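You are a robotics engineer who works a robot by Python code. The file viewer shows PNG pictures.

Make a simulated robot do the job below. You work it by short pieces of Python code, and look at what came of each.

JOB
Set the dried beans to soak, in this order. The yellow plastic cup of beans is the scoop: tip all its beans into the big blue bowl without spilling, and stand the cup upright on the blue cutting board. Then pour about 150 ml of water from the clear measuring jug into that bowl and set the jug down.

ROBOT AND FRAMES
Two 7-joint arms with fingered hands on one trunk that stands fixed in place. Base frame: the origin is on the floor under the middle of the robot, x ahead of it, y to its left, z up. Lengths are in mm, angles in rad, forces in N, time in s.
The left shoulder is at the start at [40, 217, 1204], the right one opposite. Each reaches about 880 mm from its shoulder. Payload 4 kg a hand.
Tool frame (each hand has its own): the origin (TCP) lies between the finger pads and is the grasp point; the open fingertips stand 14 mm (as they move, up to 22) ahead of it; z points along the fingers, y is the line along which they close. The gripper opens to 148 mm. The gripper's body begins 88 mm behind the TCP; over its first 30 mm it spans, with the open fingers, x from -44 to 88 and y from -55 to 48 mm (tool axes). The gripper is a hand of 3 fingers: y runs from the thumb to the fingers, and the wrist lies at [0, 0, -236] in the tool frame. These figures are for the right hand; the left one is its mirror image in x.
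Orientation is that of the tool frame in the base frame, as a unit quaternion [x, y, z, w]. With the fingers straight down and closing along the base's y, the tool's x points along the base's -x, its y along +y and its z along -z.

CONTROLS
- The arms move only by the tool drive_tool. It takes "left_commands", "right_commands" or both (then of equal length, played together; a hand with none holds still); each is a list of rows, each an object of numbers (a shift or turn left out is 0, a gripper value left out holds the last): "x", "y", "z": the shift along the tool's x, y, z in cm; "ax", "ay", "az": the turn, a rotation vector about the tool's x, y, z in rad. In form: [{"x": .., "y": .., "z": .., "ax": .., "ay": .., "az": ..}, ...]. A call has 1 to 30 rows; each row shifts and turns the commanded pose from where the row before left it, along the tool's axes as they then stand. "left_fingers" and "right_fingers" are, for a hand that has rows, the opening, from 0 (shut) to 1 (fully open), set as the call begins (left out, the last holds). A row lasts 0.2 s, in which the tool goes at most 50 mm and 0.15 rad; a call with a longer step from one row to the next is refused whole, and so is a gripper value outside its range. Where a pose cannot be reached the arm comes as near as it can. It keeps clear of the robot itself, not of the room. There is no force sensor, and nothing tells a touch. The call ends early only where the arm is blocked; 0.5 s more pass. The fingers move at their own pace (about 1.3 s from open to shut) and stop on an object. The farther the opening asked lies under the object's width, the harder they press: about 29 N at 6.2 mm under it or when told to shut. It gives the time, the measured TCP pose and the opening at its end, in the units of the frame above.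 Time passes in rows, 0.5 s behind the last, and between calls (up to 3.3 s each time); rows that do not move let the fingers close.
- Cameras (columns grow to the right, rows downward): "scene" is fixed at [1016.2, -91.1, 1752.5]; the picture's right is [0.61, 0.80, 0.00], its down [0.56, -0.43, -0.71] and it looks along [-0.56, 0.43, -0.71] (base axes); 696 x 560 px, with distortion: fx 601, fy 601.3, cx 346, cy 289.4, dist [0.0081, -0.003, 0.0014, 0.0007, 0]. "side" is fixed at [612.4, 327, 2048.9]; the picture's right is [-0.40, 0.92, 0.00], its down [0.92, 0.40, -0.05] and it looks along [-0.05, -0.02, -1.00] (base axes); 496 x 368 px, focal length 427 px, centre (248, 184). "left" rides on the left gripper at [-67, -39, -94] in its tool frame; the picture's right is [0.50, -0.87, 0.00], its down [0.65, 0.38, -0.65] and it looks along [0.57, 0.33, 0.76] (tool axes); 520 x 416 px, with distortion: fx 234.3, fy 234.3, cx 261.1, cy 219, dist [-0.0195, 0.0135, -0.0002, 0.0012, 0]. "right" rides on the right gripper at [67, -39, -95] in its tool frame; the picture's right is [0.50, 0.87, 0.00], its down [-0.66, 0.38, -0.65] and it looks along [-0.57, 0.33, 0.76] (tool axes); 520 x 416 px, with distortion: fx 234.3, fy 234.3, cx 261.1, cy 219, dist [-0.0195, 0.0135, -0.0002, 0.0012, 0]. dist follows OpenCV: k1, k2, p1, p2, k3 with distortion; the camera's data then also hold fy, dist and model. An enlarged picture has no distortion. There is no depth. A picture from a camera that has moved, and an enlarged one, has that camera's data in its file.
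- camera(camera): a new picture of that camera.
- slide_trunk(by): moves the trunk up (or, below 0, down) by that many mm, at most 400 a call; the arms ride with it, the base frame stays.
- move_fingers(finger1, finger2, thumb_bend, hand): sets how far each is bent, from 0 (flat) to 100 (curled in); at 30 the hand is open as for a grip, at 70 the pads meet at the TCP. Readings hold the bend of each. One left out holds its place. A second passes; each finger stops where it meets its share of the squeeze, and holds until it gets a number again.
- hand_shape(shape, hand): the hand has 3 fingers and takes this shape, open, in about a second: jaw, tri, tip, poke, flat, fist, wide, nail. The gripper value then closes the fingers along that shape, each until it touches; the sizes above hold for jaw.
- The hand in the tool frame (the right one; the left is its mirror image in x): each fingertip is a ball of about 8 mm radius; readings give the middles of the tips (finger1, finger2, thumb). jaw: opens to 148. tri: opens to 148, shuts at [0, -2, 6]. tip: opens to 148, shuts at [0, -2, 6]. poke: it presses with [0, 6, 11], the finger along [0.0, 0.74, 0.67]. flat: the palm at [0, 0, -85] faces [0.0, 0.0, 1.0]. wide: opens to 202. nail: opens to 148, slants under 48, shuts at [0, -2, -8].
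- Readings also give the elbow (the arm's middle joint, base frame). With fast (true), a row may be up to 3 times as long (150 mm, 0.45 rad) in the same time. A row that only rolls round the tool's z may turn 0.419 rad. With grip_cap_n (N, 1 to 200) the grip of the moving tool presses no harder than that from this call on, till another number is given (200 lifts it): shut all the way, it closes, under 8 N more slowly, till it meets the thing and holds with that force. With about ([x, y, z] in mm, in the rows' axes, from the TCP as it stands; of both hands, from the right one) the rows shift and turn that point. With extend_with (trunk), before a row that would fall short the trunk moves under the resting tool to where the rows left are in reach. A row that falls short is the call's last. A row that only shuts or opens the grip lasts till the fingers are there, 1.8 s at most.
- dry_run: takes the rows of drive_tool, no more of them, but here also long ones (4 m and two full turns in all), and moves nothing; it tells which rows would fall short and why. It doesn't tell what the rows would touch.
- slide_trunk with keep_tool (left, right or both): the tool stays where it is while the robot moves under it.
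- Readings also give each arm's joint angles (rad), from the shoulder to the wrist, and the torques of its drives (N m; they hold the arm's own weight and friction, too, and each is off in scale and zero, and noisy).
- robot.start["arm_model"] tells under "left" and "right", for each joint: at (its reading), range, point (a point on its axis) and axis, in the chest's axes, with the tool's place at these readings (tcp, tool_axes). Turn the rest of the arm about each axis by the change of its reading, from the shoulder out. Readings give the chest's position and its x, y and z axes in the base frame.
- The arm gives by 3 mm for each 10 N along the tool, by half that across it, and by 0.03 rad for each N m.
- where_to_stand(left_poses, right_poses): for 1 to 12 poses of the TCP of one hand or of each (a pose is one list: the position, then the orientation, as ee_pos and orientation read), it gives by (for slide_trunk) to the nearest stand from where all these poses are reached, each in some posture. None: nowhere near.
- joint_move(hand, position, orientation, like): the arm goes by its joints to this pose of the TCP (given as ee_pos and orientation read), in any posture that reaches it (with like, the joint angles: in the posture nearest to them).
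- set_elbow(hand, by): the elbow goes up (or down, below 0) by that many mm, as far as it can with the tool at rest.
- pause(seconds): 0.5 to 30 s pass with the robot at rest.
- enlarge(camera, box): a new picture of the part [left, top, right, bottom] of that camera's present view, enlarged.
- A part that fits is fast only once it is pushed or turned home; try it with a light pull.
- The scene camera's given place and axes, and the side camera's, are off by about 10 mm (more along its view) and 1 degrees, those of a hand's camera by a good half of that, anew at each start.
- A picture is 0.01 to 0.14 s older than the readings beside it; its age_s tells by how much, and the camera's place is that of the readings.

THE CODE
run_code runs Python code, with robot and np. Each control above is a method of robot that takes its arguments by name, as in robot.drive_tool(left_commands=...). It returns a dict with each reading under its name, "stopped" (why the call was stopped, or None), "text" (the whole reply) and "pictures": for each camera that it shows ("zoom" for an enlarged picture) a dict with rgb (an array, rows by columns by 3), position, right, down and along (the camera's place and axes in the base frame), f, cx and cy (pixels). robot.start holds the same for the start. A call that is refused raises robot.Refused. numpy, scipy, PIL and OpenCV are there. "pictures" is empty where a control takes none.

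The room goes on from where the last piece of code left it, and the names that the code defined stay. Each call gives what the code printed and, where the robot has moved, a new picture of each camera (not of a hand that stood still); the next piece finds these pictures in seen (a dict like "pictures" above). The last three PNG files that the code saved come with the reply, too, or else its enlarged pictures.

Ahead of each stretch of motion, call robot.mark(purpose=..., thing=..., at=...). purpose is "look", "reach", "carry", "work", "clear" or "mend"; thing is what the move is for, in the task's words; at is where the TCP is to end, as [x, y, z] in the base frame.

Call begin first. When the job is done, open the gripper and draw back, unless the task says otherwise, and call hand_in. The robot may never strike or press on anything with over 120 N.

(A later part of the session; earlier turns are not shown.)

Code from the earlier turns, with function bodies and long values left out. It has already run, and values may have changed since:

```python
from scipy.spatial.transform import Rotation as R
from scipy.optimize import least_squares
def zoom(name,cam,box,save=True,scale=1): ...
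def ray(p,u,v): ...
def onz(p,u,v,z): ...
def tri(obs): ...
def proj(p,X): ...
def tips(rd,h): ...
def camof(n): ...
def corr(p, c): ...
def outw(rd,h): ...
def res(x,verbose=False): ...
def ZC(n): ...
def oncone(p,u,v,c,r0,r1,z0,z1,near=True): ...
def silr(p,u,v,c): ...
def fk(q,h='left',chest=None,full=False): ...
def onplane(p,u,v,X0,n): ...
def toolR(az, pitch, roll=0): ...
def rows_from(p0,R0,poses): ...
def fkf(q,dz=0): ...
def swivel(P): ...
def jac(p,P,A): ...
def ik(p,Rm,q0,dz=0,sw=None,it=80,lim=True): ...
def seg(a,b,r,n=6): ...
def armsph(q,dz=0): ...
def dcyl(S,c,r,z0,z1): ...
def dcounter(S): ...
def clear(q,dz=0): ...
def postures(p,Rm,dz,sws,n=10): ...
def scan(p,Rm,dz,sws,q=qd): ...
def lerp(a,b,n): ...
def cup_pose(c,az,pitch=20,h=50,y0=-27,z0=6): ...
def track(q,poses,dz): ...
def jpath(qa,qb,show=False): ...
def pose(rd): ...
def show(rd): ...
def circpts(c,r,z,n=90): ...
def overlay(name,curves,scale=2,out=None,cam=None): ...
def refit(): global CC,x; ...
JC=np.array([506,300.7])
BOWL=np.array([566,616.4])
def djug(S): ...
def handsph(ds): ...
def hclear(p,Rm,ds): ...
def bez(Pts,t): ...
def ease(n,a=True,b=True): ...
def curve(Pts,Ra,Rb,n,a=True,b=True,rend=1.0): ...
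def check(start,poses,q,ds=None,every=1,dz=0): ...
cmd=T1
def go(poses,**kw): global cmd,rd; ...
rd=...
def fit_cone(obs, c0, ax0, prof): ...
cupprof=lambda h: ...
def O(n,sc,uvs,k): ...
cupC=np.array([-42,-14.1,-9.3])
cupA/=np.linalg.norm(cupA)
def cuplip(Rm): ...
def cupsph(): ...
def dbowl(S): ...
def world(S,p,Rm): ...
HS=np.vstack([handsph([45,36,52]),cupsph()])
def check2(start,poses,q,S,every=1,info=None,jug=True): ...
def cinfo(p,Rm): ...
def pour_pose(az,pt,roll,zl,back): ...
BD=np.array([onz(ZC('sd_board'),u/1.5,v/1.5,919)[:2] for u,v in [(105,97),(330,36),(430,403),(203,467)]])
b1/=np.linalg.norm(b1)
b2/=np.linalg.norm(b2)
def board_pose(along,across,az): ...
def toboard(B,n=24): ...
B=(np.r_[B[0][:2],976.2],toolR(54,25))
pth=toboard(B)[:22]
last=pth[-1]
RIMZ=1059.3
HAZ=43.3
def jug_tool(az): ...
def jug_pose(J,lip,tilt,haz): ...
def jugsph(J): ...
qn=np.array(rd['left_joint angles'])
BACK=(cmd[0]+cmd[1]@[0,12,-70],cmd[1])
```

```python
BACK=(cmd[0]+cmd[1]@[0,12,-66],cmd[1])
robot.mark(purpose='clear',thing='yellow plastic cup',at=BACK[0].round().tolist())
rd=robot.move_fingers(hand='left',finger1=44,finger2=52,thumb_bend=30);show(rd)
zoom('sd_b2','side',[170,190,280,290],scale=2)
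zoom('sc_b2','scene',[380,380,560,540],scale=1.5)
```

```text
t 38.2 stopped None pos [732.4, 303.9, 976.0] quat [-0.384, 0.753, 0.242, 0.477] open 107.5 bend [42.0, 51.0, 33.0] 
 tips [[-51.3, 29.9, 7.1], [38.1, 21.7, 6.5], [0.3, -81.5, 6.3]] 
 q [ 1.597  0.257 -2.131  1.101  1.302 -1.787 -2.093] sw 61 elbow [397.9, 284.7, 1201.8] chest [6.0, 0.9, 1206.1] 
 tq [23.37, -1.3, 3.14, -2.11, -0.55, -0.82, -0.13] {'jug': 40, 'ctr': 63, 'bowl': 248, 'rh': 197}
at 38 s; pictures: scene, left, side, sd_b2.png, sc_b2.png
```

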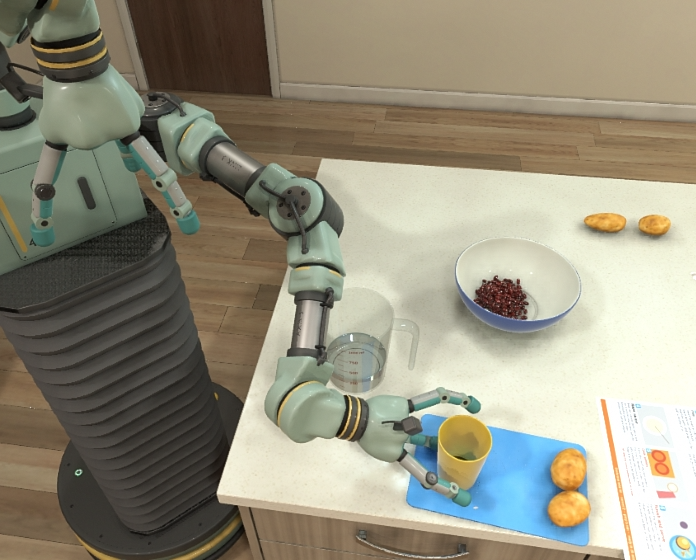

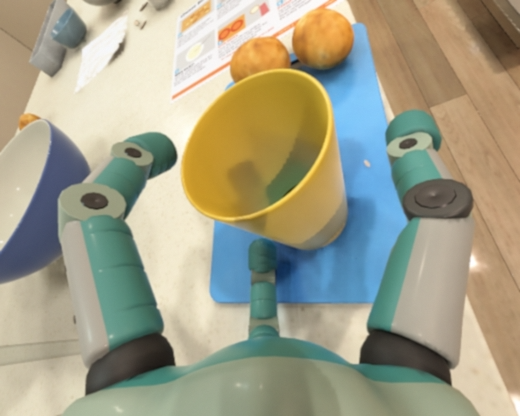

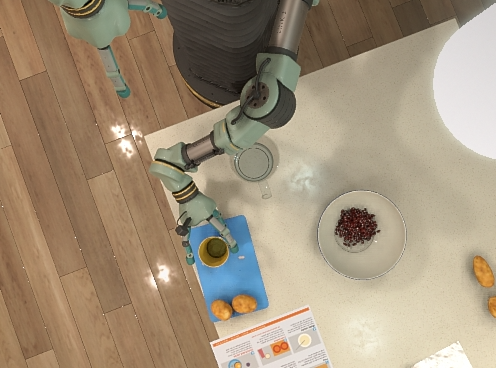

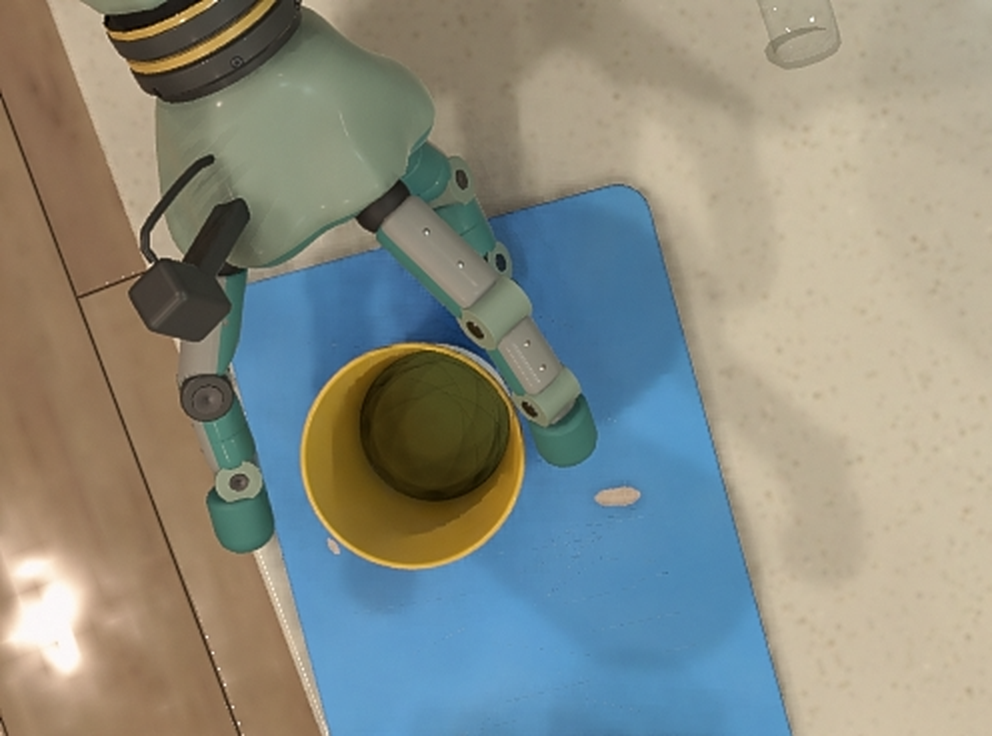

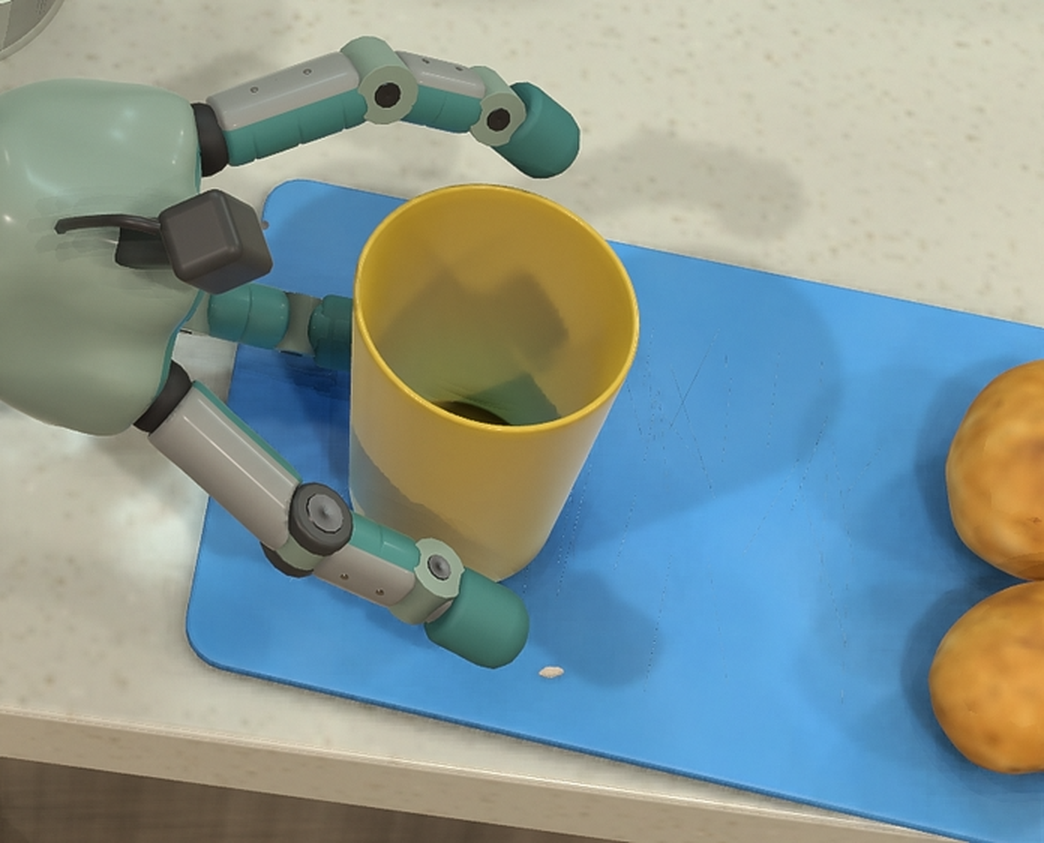

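```python
CUPB=onz(ZC('sd_b2'),413/2,456/2,1017.6)[:2];print(CUPB)
def dcup(S): return dcyl(S,CUPB,36.6,919,1017.7)
JAZ=108.3
pj,Rj,J=jug_tool(JAZ);OVER=(pj+[0,0,48],Rj)
ret=[(cmd[0]+cmd[1]@np.array(v),cmd[1]) for v in [(-1,5,-3),(-2,10,-14),(-3,12,-34),(-5,12,-56),(-10,12,-72)]]
st=ret[-1]
n=15;tt=ease(n);pa=[]
for t in tt:
    p=bez([st[0],st[0]+[-15,5,85],[590,365,1150],OVER[0]+[5,25,35],OVER[0]],t)
    pa.append((p,toolR(54+(JAZ-54)*t**1.25,25+65*t)))
qn=np.array(rd['left_joint angles'])
q_=check2(cmd,ret,qn,handsph([59,44,82]),1,lambda p,Rm:f'cup {dcup(world(handsph([59,44,82]),p,Rm)):.0f}')
q_=check2(st,pa,q_,handsph([82,82,82]),1,lambda p,Rm:f'cup {dcup(world(handsph([82,82,82]),p,Rm)):.0f}')
print(robot.dry_run(left_commands=rows_from(*cmd,ret+pa+lerp(OVER,(pj,Rj),2)))['text'])
```

```text
[750.248 303.378]
0  [726. 306. 978.] 6 0.000 [ 1.6   0.26 -2.13  1.11  1.31 -1.8  -2.09] sw 60 arm: jug 37 rh 198 ctr 60 bowl 246 | hand: jug 76 bowl 192 ctr 11 cup 3
1  [716. 301. 984.] 12 0.000 [ 1.62  0.28 -2.13  1.18  1.34 -1.85 -2.04] sw 61 arm: jug 42 rh 198 ctr 65 bowl 249 | hand: jug 70 bowl 192 ctr 17 cup 10
2  [704. 288. 993.] 20 0.000 [ 1.65  0.28 -2.13  1.25  1.39 -1.93 -1.97] sw 61 arm: jug 54 rh 187 ctr 75 bowl 260 | hand: jug 68 bowl 200 ctr 26 cup 19
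3  [ 693.  272. 1004.] 22 0.000 [ 1.67  0.26 -2.13  1.31  1.46 -2.   -1.91] sw 61 arm: jug 58 rh 173 ctr 86 bowl 275 | hand: jug 66 bowl 212 ctr 37 cup 31
4  [ 686.  262. 1016.] 17 0.000 [ 1.7   0.26 -2.12  1.35  1.51 -2.05 -1.87] sw 61 arm: jug 60 rh 161 ctr 97 bowl 285 | hand: jug 64 bowl 221 ctr 49 cup 40
0  [ 684.  263. 1025.] 10 0.035 [ 1.72  0.27 -2.11  1.36  1.54 -2.05 -1.89] sw 61 arm: jug 60 rh 151 ctr 110 bowl 286 | hand: jug 61 bowl 213 ctr 33 cup 38
1  [ 679.  266. 1040.] 15 0.057 [ 1.76  0.29 -2.08  1.36  1.61 -2.06 -1.92] sw 63 arm: jug 61 rh 133 ctr 129 bowl 287 | hand: jug 56 bowl 212 ctr 49 cup 37
2  [ 671.  273. 1057.] 20 0.077 [ 1.8   0.31 -2.05  1.36  1.7  -2.08 -1.94] sw 64 arm: jug 64 rh 112 ctr 153 bowl 286 | hand: jug 46 bowl 209 ctr 68 cup 40
3  [ 660.  282. 1075.] 24 0.095 [ 1.85  0.35 -2.03  1.37  1.82 -2.1  -1.95] sw 65 arm: jug 70 rh 81 ctr 178 bowl 284 | hand: jug 33 bowl 203 ctr 89 cup 48
4  [ 644.  294. 1092.] 26 0.111 [ 1.9   0.39 -2.01  1.37  1.95 -2.13 -1.94] sw 66 arm: jug 79 rh 56 ctr 202 bowl 281 | hand: jug 16 bowl 196 ctr 110 cup 62
5  [ 624.  306. 1107.] 27 0.123 [ 1.96  0.43 -2.01  1.37  2.08 -2.15 -1.92] sw 67 arm: jug 90 rh 45 ctr 224 bowl 278 | hand: jug -3 bowl 189 ctr 129 cup 76
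6  [ 602.  316. 1117.] 26 0.131 [ 2.01  0.48 -2.01  1.38  2.21 -2.17 -1.88] sw 67 arm: jug 101 rh 50 ctr 242 bowl 274 | hand: jug 1 bowl 182 ctr 146 cup 90
7  [ 580.  323. 1123.] 24 0.136 [ 2.05  0.53 -2.02  1.4   2.33 -2.17 -1.83] sw 68 arm: jug 110 rh 67 ctr 254 bowl 270 | hand: jug 13 bowl 177 ctr 158 cup 103
8  [ 559.  326. 1125.] 21 0.136 [ 2.09  0.58 -2.03  1.43  2.43 -2.15 -1.77] sw 69 arm: jug 116 rh 88 ctr 261 bowl 266 | hand: jug 21 bowl 174 ctr 166 cup 116
9  [ 540.  325. 1123.] 19 0.133 [ 2.12  0.64 -2.04  1.47  2.5  -2.12 -1.71] sw 70 arm: jug 118 rh 108 ctr 262 bowl 258 | hand: jug 26 bowl 173 ctr 170 cup 126
10  [ 526.  320. 1118.] 16 0.125 [ 2.13  0.69 -2.04  1.51  2.54 -2.07 -1.65] sw 71 arm: jug 116 rh 126 ctr 260 bowl 246 | hand: jug 27 bowl 174 ctr 171 cup 133
11  [ 516.  314. 1112.] 13 0.112 [ 2.13  0.73 -2.03  1.55  2.55 -2.01 -1.6 ] sw 73 arm: jug 111 rh 140 ctr 255 bowl 234 | hand: jug 27 bowl 177 ctr 170 cup 137
12  [ 510.  308. 1105.] 11 0.095 [ 2.12  0.77 -2.02  1.58  2.54 -1.95 -1.56] sw 74 arm: jug 105 rh 152 ctr 249 bowl 224 | hand: jug 27 bowl 181 ctr 168 cup 139
13  [ 507.  304. 1099.] 8 0.073 [ 2.11  0.8  -2.01  1.61  2.53 -1.9  -1.53] sw 75 arm: jug 100 rh 160 ctr 244 bowl 216 | hand: jug 28 bowl 185 ctr 166 cup 139
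14  [ 506.  301. 1095.] 5 0.047 [ 2.11  0.82 -2.    1.62  2.52 -1.86 -1.51] sw 76 arm: jug 96 rh 165 ctr 240 bowl 211 | hand: jug 28 bowl 187 ctr 165 cup 138
every row is in reach
left fingertips at the last pose, as now bent (base frame): [[461.0, 340.0, 1040.0], [497.0, 257.0, 1040.0], [583.0, 326.0, 1041.0]]
at 38 s; pictures: scene, side
```

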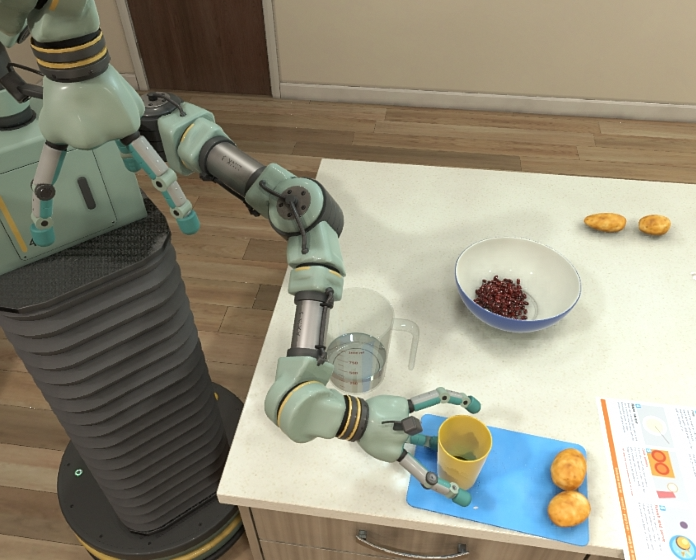

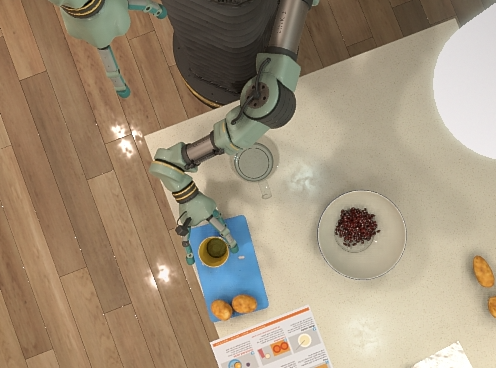

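```python
HO=handsph([82,82,82])
qs=qn
for P_ in ret: qs,ok=ik(*P_,qs,it=20)
def mk(c1,c2,c3,e1,e2,n=16):
    return [(bez([st[0],st[0]+c1,c2,OVER[0]+c3,OVER[0]],t),toolR(54+(JAZ-54)*t**e1,25+65*t**e2)) for t in ease(n)]
def score(pa):
    q=qs;mj=999;mr=999;mc=999;ma=0;RR=st[1]
    for p,Rm in pa:
        q,ok=ik(p,Rm,q,it=10);W=world(HO,p,Rm);mj=min(mj,djug(W));mr=min(mr,clear(q)['rh']);mc=min(mc,dcup(W));ma=max(ma,np.linalg.norm(R.from_matrix(RR.T@Rm).as_rotvec()));RR=Rm
    return round(mj),round(mr),round(mc),round(ma,3)
for c1 in ([0,15,120],[5,30,140]):
  for c2 in ([610,380,1200],[620,410,1210],[640,400,1190]):
    for e1,e2 in [(1.25,1),(1,1.2),(1.5,1.2)]:
        print(c1,c2,e1,e2,score(mk(c1,c2,[10,35,55],e1,e2)))
```

```text
[0, 15, 120] [610, 380, 1200] 1.25 1 (20, 37, 38, np.float64(0.128))
[0, 15, 120] [610, 380, 1200] 1 1.2 (21, 34, 37, np.float64(0.129))
[0, 15, 120] [610, 380, 1200] 1.5 1.2 (17, 38, 38, np.float64(0.137))
[0, 15, 120] [620, 410, 1210] 1.25 1 (23, 43, 38, np.float64(0.128))
[0, 15, 120] [620, 410, 1210] 1 1.2 (23, 39, 37, np.float64(0.129))
[0, 15, 120] [620, 410, 1210] 1.5 1.2 (20, 43, 38, np.float64(0.137))
[0, 15, 120] [640, 400, 1190] 1.25 1 (24, 45, 38, np.float64(0.128))
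[0, 15, 120] [640, 400, 1190] 1 1.2 (25, 43, 37, np.float64(0.129))
[0, 15, 120] [640, 400, 1190] 1.5 1.2 (22, 45, 38, np.float64(0.137))
[5, 30, 140] [610, 380, 1200] 1.25 1 (26, 38, 37, np.float64(0.128))
[5, 30, 140] [610, 380, 1200] 1 1.2 (26, 34, 36, np.float64(0.129))
[5, 30, 140] [610, 380, 1200] 1.5 1.2 (23, 38, 37, np.float64(0.137))
[5, 30, 140] [620, 410, 1210] 1.25 1 (28, 45, 37, np.float64(0.128))
[5, 30, 140] [620, 410, 1210] 1 1.2 (28, 40, 36, np.float64(0.129))
[5, 30, 140] [620, 410, 1210] 1.5 1.2 (27, 44, 37, np.float64(0.137))
[5, 30, 140] [640, 400, 1190] 1.25 1 (28, 47, 37, np.float64(0.128))
[5, 30, 140] [640, 400, 1190] 1 1.2 (28, 43, 36, np.float64(0.129))
[5, 30, 140] [640, 400, 1190] 1.5 1.2 (28, 46, 37, np.float64(0.137))
at 38 s; pictures: none, as the robot has not moved
```

```python
pa=mk([5,30,140],[640,400,1190],[10,35,55],1.25,1)
print(robot.dry_run(left_commands=rows_from(*cmd,ret+pa))['text'])
robot.mark(purpose='clear',thing='yellow plastic cup',at=ret[-1][0].round().tolist())
go(ret)
assert rd['stopped'] is None
robot.mark(purpose='reach',thing='clear measuring jug',at=pj.round().tolist())
go(pa,left_fingers=1.0,grip_cap_n=200)
zoom('l_j1','left',[60,0,520,368],save=False)
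overlay('l_j1',[circpts(JC,60,RIMZ),circpts(JC,50.6,957.4),np.array([[453,254,RIMZ],[547.2,340.1,1047]])])
zoom('sc_j1','scene',[270,200,450,400],scale=1.6)
```

```text
every row is in reach
left fingertips at the last pose, as now bent (base frame): [[462.0, 340.0, 1088.0], [497.0, 257.0, 1088.0], [583.0, 326.0, 1089.0]]
err [ 0.1 -0.7  0.4] [-0.43  0.07 -0.08]
t 39.9 stopped None pos [685.7, 261.4, 1016.1] quat [-0.384, 0.753, 0.241, 0.477] open 108.5 bend [44.0, 52.0, 32.0] 
 tips [[-48.2, 27.7, 5.8], [36.1, 20.7, 5.5], [0.7, -86.4, 4.5]] 
 q [ 1.707  0.265 -2.122  1.382  1.515 -2.07  -1.841] sw 61 elbow [396.5, 288.4, 1239.1] chest [5.8, 0.9, 1206.1] 
 tq [23.19, -1.78, 3.64, -1.54, -0.46, -1.02, -0.12] {'jug': 58, 'ctr': 102, 'bowl': 286, 'rh': 160}
err [ 1.2 -0.8  1.2] [-0.21  0.29 -0.07]
t 43.7 stopped None pos [507.2, 299.9, 1096.5] quat [0.81, -0.586, -0.001, 0.003] open 148.4 bend [30.0, 30.0, 30.0] 
 tips [[-71.1, 40.6, 6.1], [71.3, 41.1, 6.2], [-0.6, -82.0, 6.6]] 
 q [ 2.133  0.813 -2.019  1.637  2.531 -1.85  -1.506] sw 75 elbow [277.1, 461.7, 1334.3] chest [5.7, 1.9, 1202.0] 
 tq [16.39, -6.12, 4.8, -2.36, 0.07, 0.04, -0.23] {'jug': 100, 'ctr': 245, 'bowl': 219, 'rh': 163}
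at 44 s; pictures: scene, left, side, l_j1.png, sc_j1.png
```

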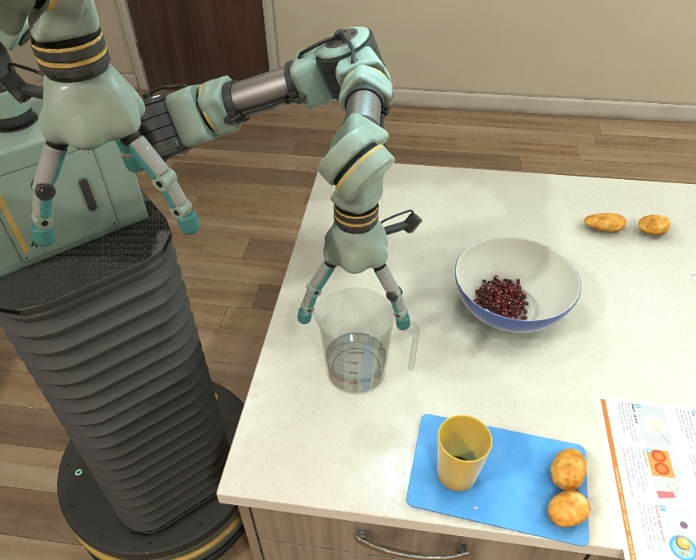

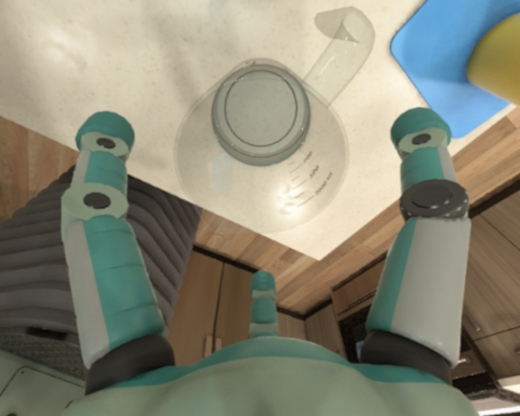

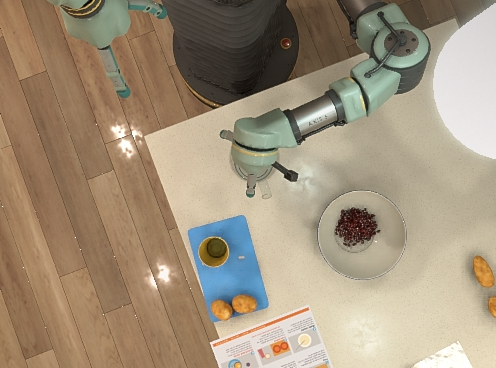

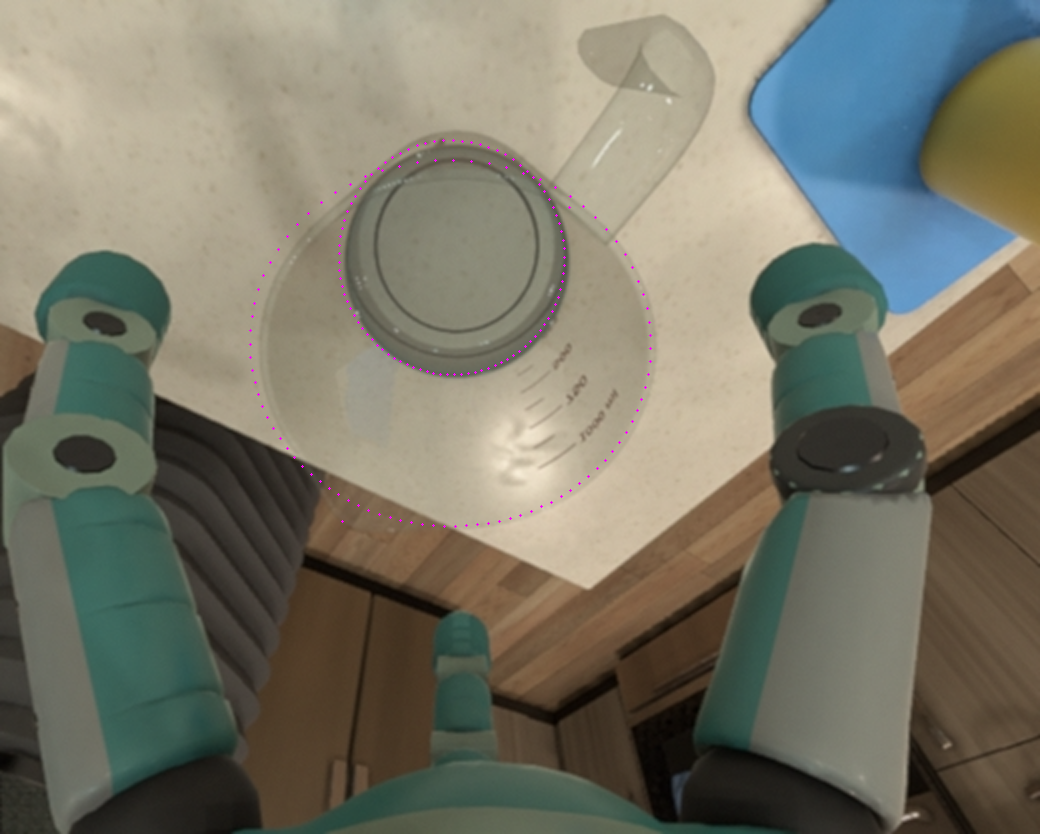

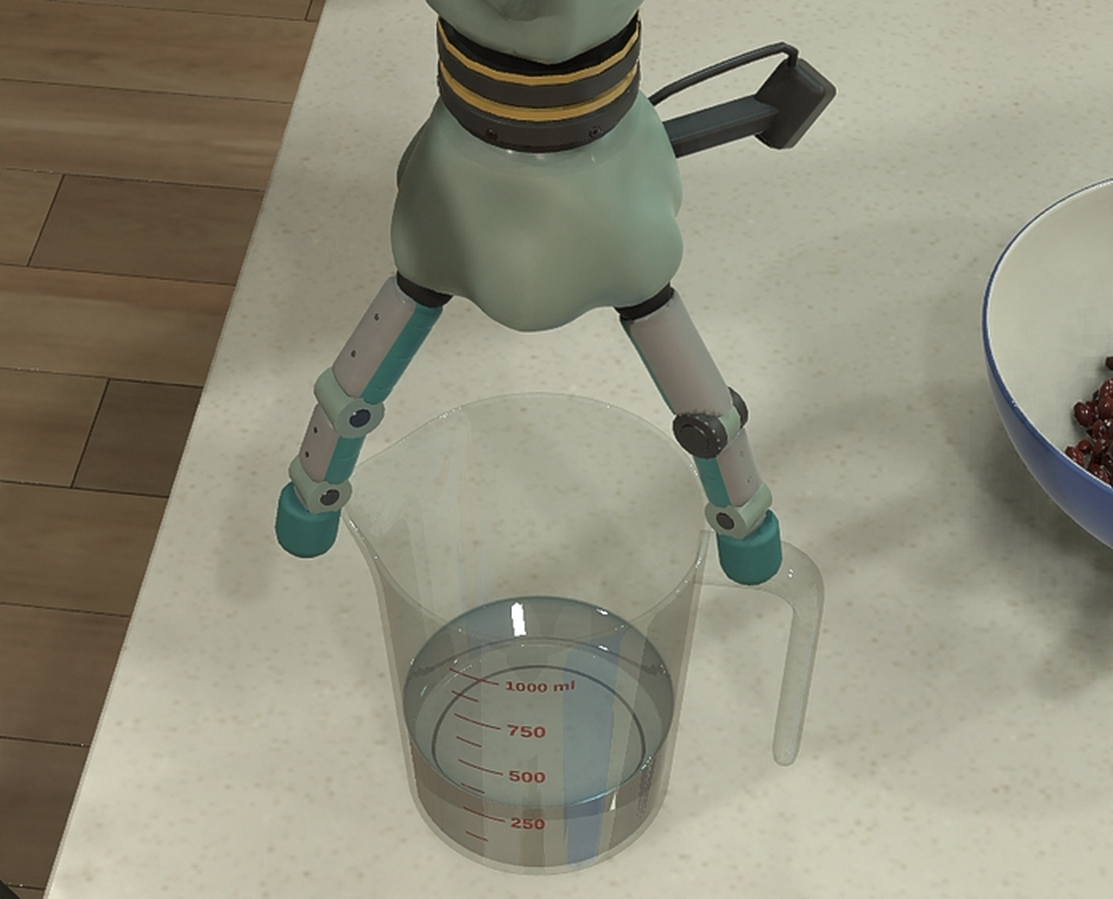

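```python
zoom('sc_lv0','scene',[318,328,394,396],scale=1.8)
zoom('l_j2','left',[165,45,365,245],scale=2.4)
zoom('sd_bowl2','side',[310,180,420,285],scale=2)
```

```text
at 44 s; pictures: sc_lv0.png, l_j2.png, sd_bowl2.png
```

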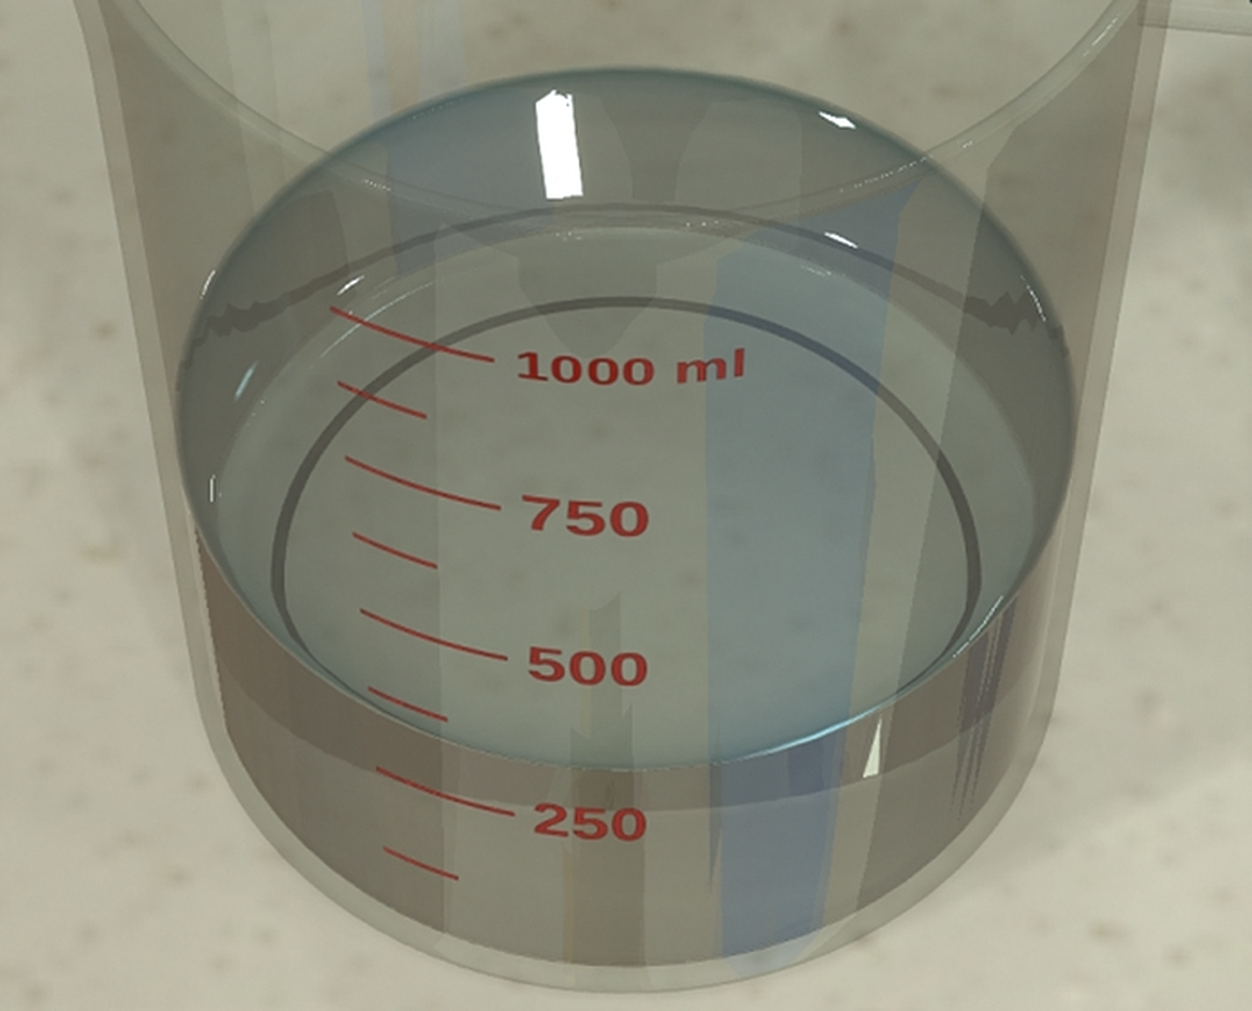

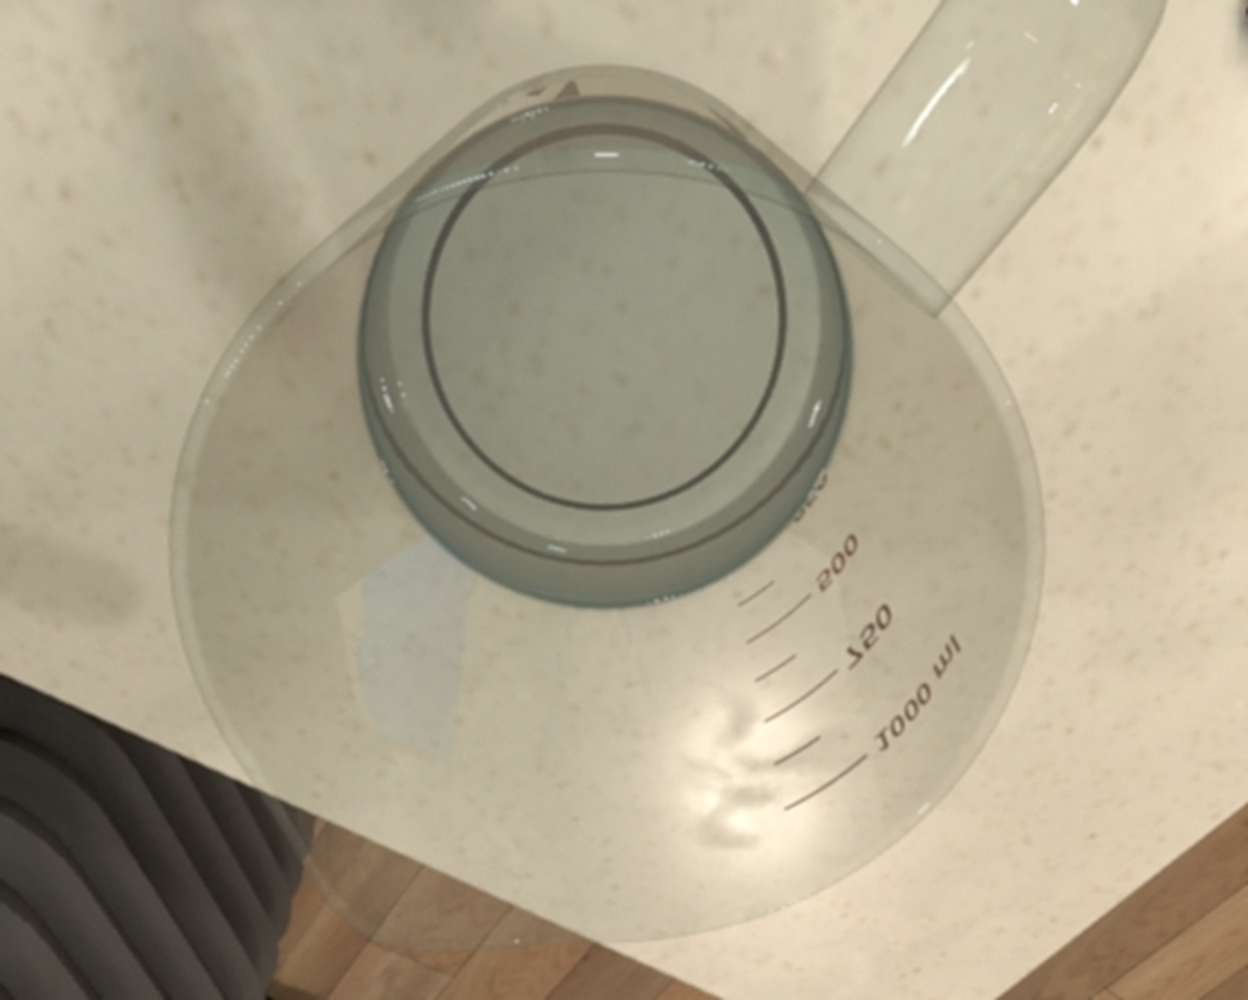

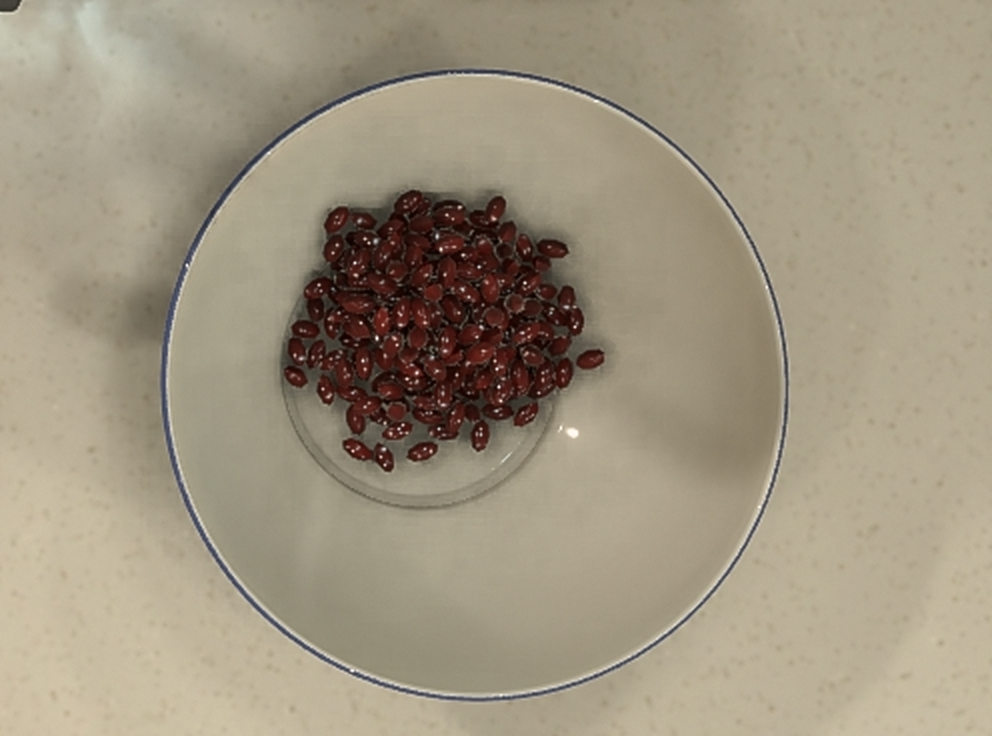

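```python
def fitcirc(p,uv,z):
    XY=np.array([onz(p,u,v,z)[:2] for u,v in uv]);f=least_squares(lambda c:np.linalg.norm(XY-c[:2],axis=1)-c[2],[*XY.mean(0),50]);return f.x,np.abs(f.fun).max().round(2)
def sc(uv,k): return [(u/k,v/k) for u,v in uv]
pS=ZC('sc_lv0');pL=ZC('l_j2')
wS=sc([(176,420),(625,66),(1077,430),(625,771),(330,155),(930,160),(380,703),(880,709)],1.8)
wL=sc([(357,358),(605,96),(853,350),(605,608),(440,549),(770,545)],2.4)
rimL=sc([(169,545),(1045,535),(620,941),(275,287),(940,297),(920,818),(245,775)],2.4)
print('rim hand cam',[(z_,fitcirc(pL,rimL,z_)) for z_ in (1057,1059.3,1061)])
for z_ in (954,956,958,960,962): print(z_,'scene',fitcirc(pS,wS,z_),'hand',fitcirc(pL,wL,z_))
print('foot scene',[(z_,fitcirc(pS,sc([(200,720),(260,850),(440,965),(625,992),(820,960),(990,850),(1050,735)],1.8),z_)) for z_ in (915.2,917,919)])
print('rim scene',fitcirc(ZC('sc_jug'),sc([(490,54),(700,130),(777,262),(700,410),(520,470),(300,425)],1.6),RIMZ-.5))
mk_={1000:((331,309),(494,360),(785,809),(867,755)),875:((338,382),(427,416),(774,764),(820,737)),750:((345,458),(501,508),(765,721),(837,671)),625:((353,534),(437,567),(755,681),(796,656)),500:((360,610),(508,658),(747,643),(811,595)),375:((369,688),(447,719),(738,606),(774,582))}
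for k,(a,b_,c,d) in mk_.items():
    X1,e1=tri([(pS,a[0]/1.8,a[1]/1.8),(pL,c[0]/2.4,c[1]/2.4)]);X2,e2=tri([(pS,b_[0]/1.8,b_[1]/1.8),(pL,d[0]/2.4,d[1]/2.4)])
    print(k,X1,e1,X2,e2,np.linalg.norm(X1[:2]-JC).round(1),np.linalg.norm(X2[:2]-JC).round(1))
print('sil',[silr(pS,u/1.8,v/1.8,JC) for u,v in [(100,130),(140,370),(190,690),(1160,60),(1110,380),(1060,690)]])
```

```text
rim hand cam [(1057, (array([507.226, 297.413,  60.605]), np.float64(0.53))), (1059.3, (array([507.498, 298.728,  59.655]), np.float64(0.53))), (1061, (array([507.698, 299.7  ,  58.952]), np.float64(0.52)))]
954 scene (array([503.508, 303.724,  50.717]), np.float64(0.7)) hand (array([507.687, 297.267,  51.51 ]), np.float64(0.55))
956 scene (array([504.799, 302.738,  50.589]), np.float64(0.7)) hand (array([507.821, 297.94 ,  51.097]), np.float64(0.55))
958 scene (array([506.09 , 301.752,  50.461]), np.float64(0.7)) hand (array([507.956, 298.613,  50.684]), np.float64(0.55))
960 scene (array([507.382, 300.766,  50.333]), np.float64(0.7)) hand (array([508.091, 299.285,  50.272]), np.float64(0.54))
962 scene (array([508.673, 299.779,  50.204]), np.float64(0.7)) hand (array([508.226, 299.958,  49.859]), np.float64(0.54))
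foot scene [(915.2, (array([505.109, 302.135,  51.04 ]), np.float64(0.76))), (917, (array([506.213, 301.292,  50.929]), np.float64(0.76))), (919, (array([507.44 , 300.356,  50.806]), np.float64(0.76)))]
rim scene (array([505.76 , 301.222,  59.396]), np.float64(1.08))
1000 [ 529.5  245.8 1038. ] [0.0, 0.0] [ 544.9  254.9 1038.2] [0.1, 0.1] 59.7 60.1
875 [ 529.1  246.6 1025.2] [0.0, 0.0] [ 538.2  251.2 1025.4] [0.1, 0.1] 58.8 59.1
750 [ 528.8  247.4 1012. ] [0.1, 0.1] [ 543.9  256.2 1012.2] [0.2, 0.2] 58.0 58.5
625 [528.5 248.2 998.3] [0.0, 0.0] [537.4 252.5 998.6] [0.1, 0.1] 57.1 57.5
500 [528.2 249.  984.5] [0.0, 0.0] [542.8 257.6 984.6] [0.1, 0.1] 56.3 56.7
375 [527.8 250.  969.8] [0.1, 0.1] [536.4 254.2 969.9] [0.0, 0.0] 55.2 55.6
sil [(np.float64(96.3), np.float64(56.3)), (np.float64(55.1), np.float64(53.5)), (np.float64(-3.8), np.float64(50.0)), (np.float64(108.1), np.float64(58.0)), (np.float64(53.7), np.float64(54.7)), (np.float64(-3.4), np.float64(51.0))]
at 44 s; pictures: none, as the robot has not moved
```

```python
pj=np.array([506,300.8,1045.5])
robot.mark(purpose='reach',thing='clear measuring jug',at=pj.round().tolist())
go(curve([cmd[0],pj],cmd[1],Rj,4))
assert rd['stopped'] is None
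tq_empty=np.array(rd['left_joint torques'])
go([cmd],left_fingers=0.0)
zoom('l_j3','left',[60,0,470,328],scale=2.2)
zoom('sc_j3','scene',[280,250,440,400],scale=1.7)
```

```text
err [ 0.3 -0.6 -0.2] [-0.12  0.23 -0.07]
t 45.0 stopped None pos [506.3, 300.2, 1045.3] quat [0.81, -0.586, -0.001, 0.002] open 148.4 bend [30.0, 30.0, 30.0] 
 tips [[-71.1, 40.6, 6.1], [71.3, 41.1, 6.2], [-0.6, -82.0, 6.6]] 
 q [ 2.026  0.841 -2.     1.689  2.402 -1.758 -1.511] sw 75 elbow [281.5, 469.4, 1307.0] chest [5.7, 1.9, 1202.0] 
 tq [16.28, -5.07, 5.29, -1.17, -0.03, 0.07, -0.15] {'jug': 50, 'ctr': 195, 'bowl': 179, 'rh': 170}
err [ 0.6 -0.7 -0.5] [-0.21  0.29 -0.07]
t 47.3 stopped None pos [506.6, 300.1, 1045.0] quat [0.81, -0.586, -0.001, 0.003] open 109.5 bend [40.0, 41.0, 41.0] 
 tips [[-53.9, 32.3, 5.8], [53.3, 31.2, 6.3], [0.4, -63.0, 5.9]] 
 q [ 2.025  0.841 -2.     1.691  2.4   -1.756 -1.513] sw 75 elbow [281.6, 469.8, 1307.1] chest [5.9, 1.9, 1202.0] 
 tq [16.97, -5.49, 4.8, -1.74, 0.13, -0.28, -0.17] {'jug': 50, 'ctr': 194, 'bowl': 179, 'rh': 170}
at 47 s; pictures: scene, left, side, l_j3.png, sc_j3.png
```

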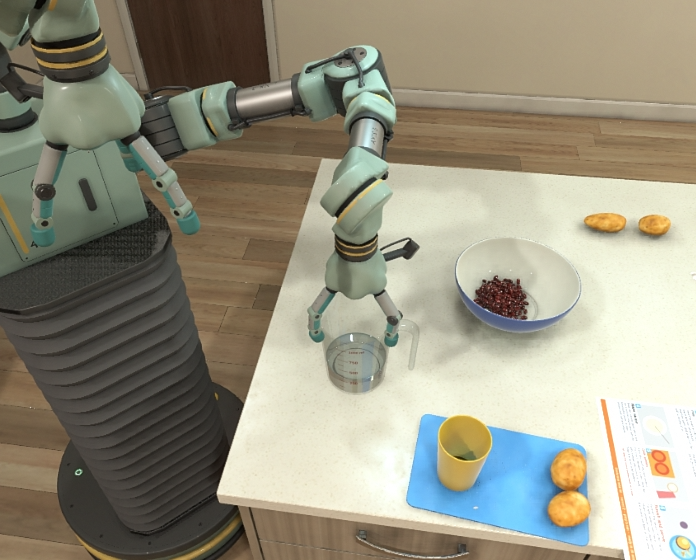

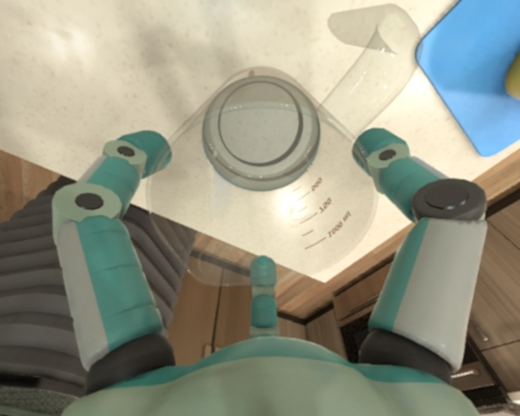

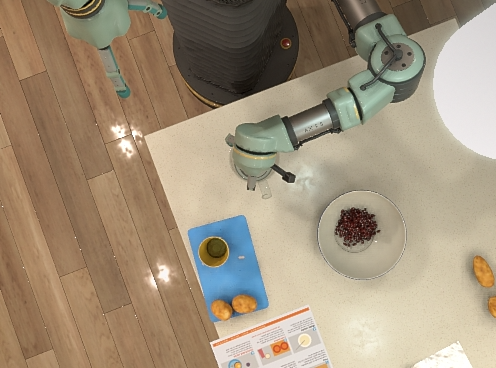

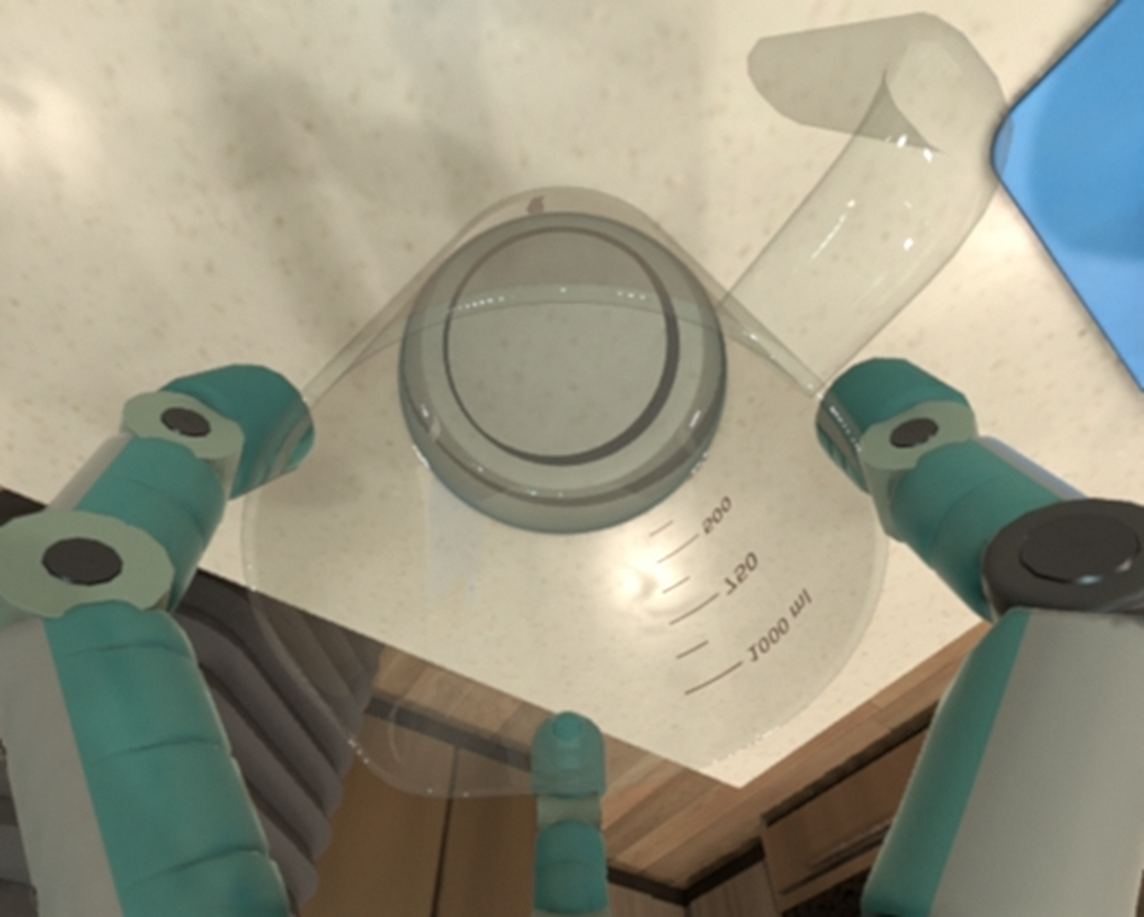

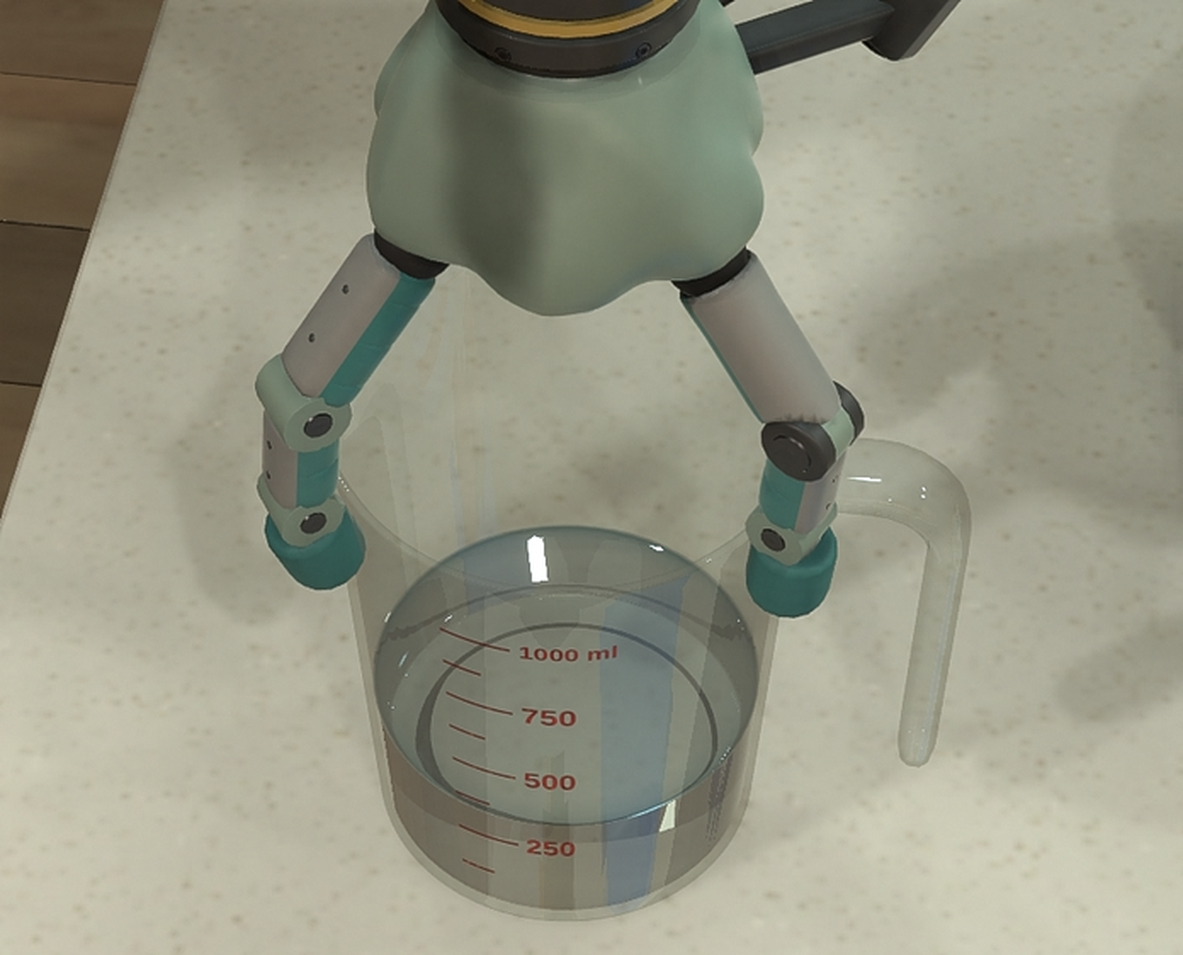

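```python
pG,RG=pose(rd);cmdG=cmd
UPJ=(cmd[0]+[3,12,75],cmd[1])
robot.mark(purpose='carry',thing='clear measuring jug',at=UPJ[0].round().tolist())
go(curve([cmd[0],cmd[0]+[0,0,45],UPJ[0]],cmd[1],cmd[1],7))
zoom('l_j4','left',[60,0,470,328],scale=2.2)
zoom('sc_j4','scene',[280,210,440,380],scale=1.7)
```

```text
err [ 1.1  0.1 -0.4] [-0.28  0.2   0.09]
t 49.3 stopped None pos [510.1, 312.9, 1120.1] quat [0.811, -0.585, 0.0, 0.003] open 108.9 bend [40.0, 41.0, 41.0] 
 tips [[-53.9, 32.3, 5.8], [53.3, 31.2, 6.3], [0.4, -63.0, 5.9]] 
 q [ 2.162  0.815 -2.     1.576  2.595 -1.941 -1.513] sw 77 elbow [269.0, 466.6, 1340.2] chest [6.2, 2.3, 1202.0] 
 tq [19.5, -7.85, 5.7, -2.57, 0.08, -0.13, -0.25] {'jug': 125, 'ctr': 270, 'bowl': 234, 'rh': 175}
at 49 s; pictures: scene, left, side, l_j4.png, sc_j4.png
```

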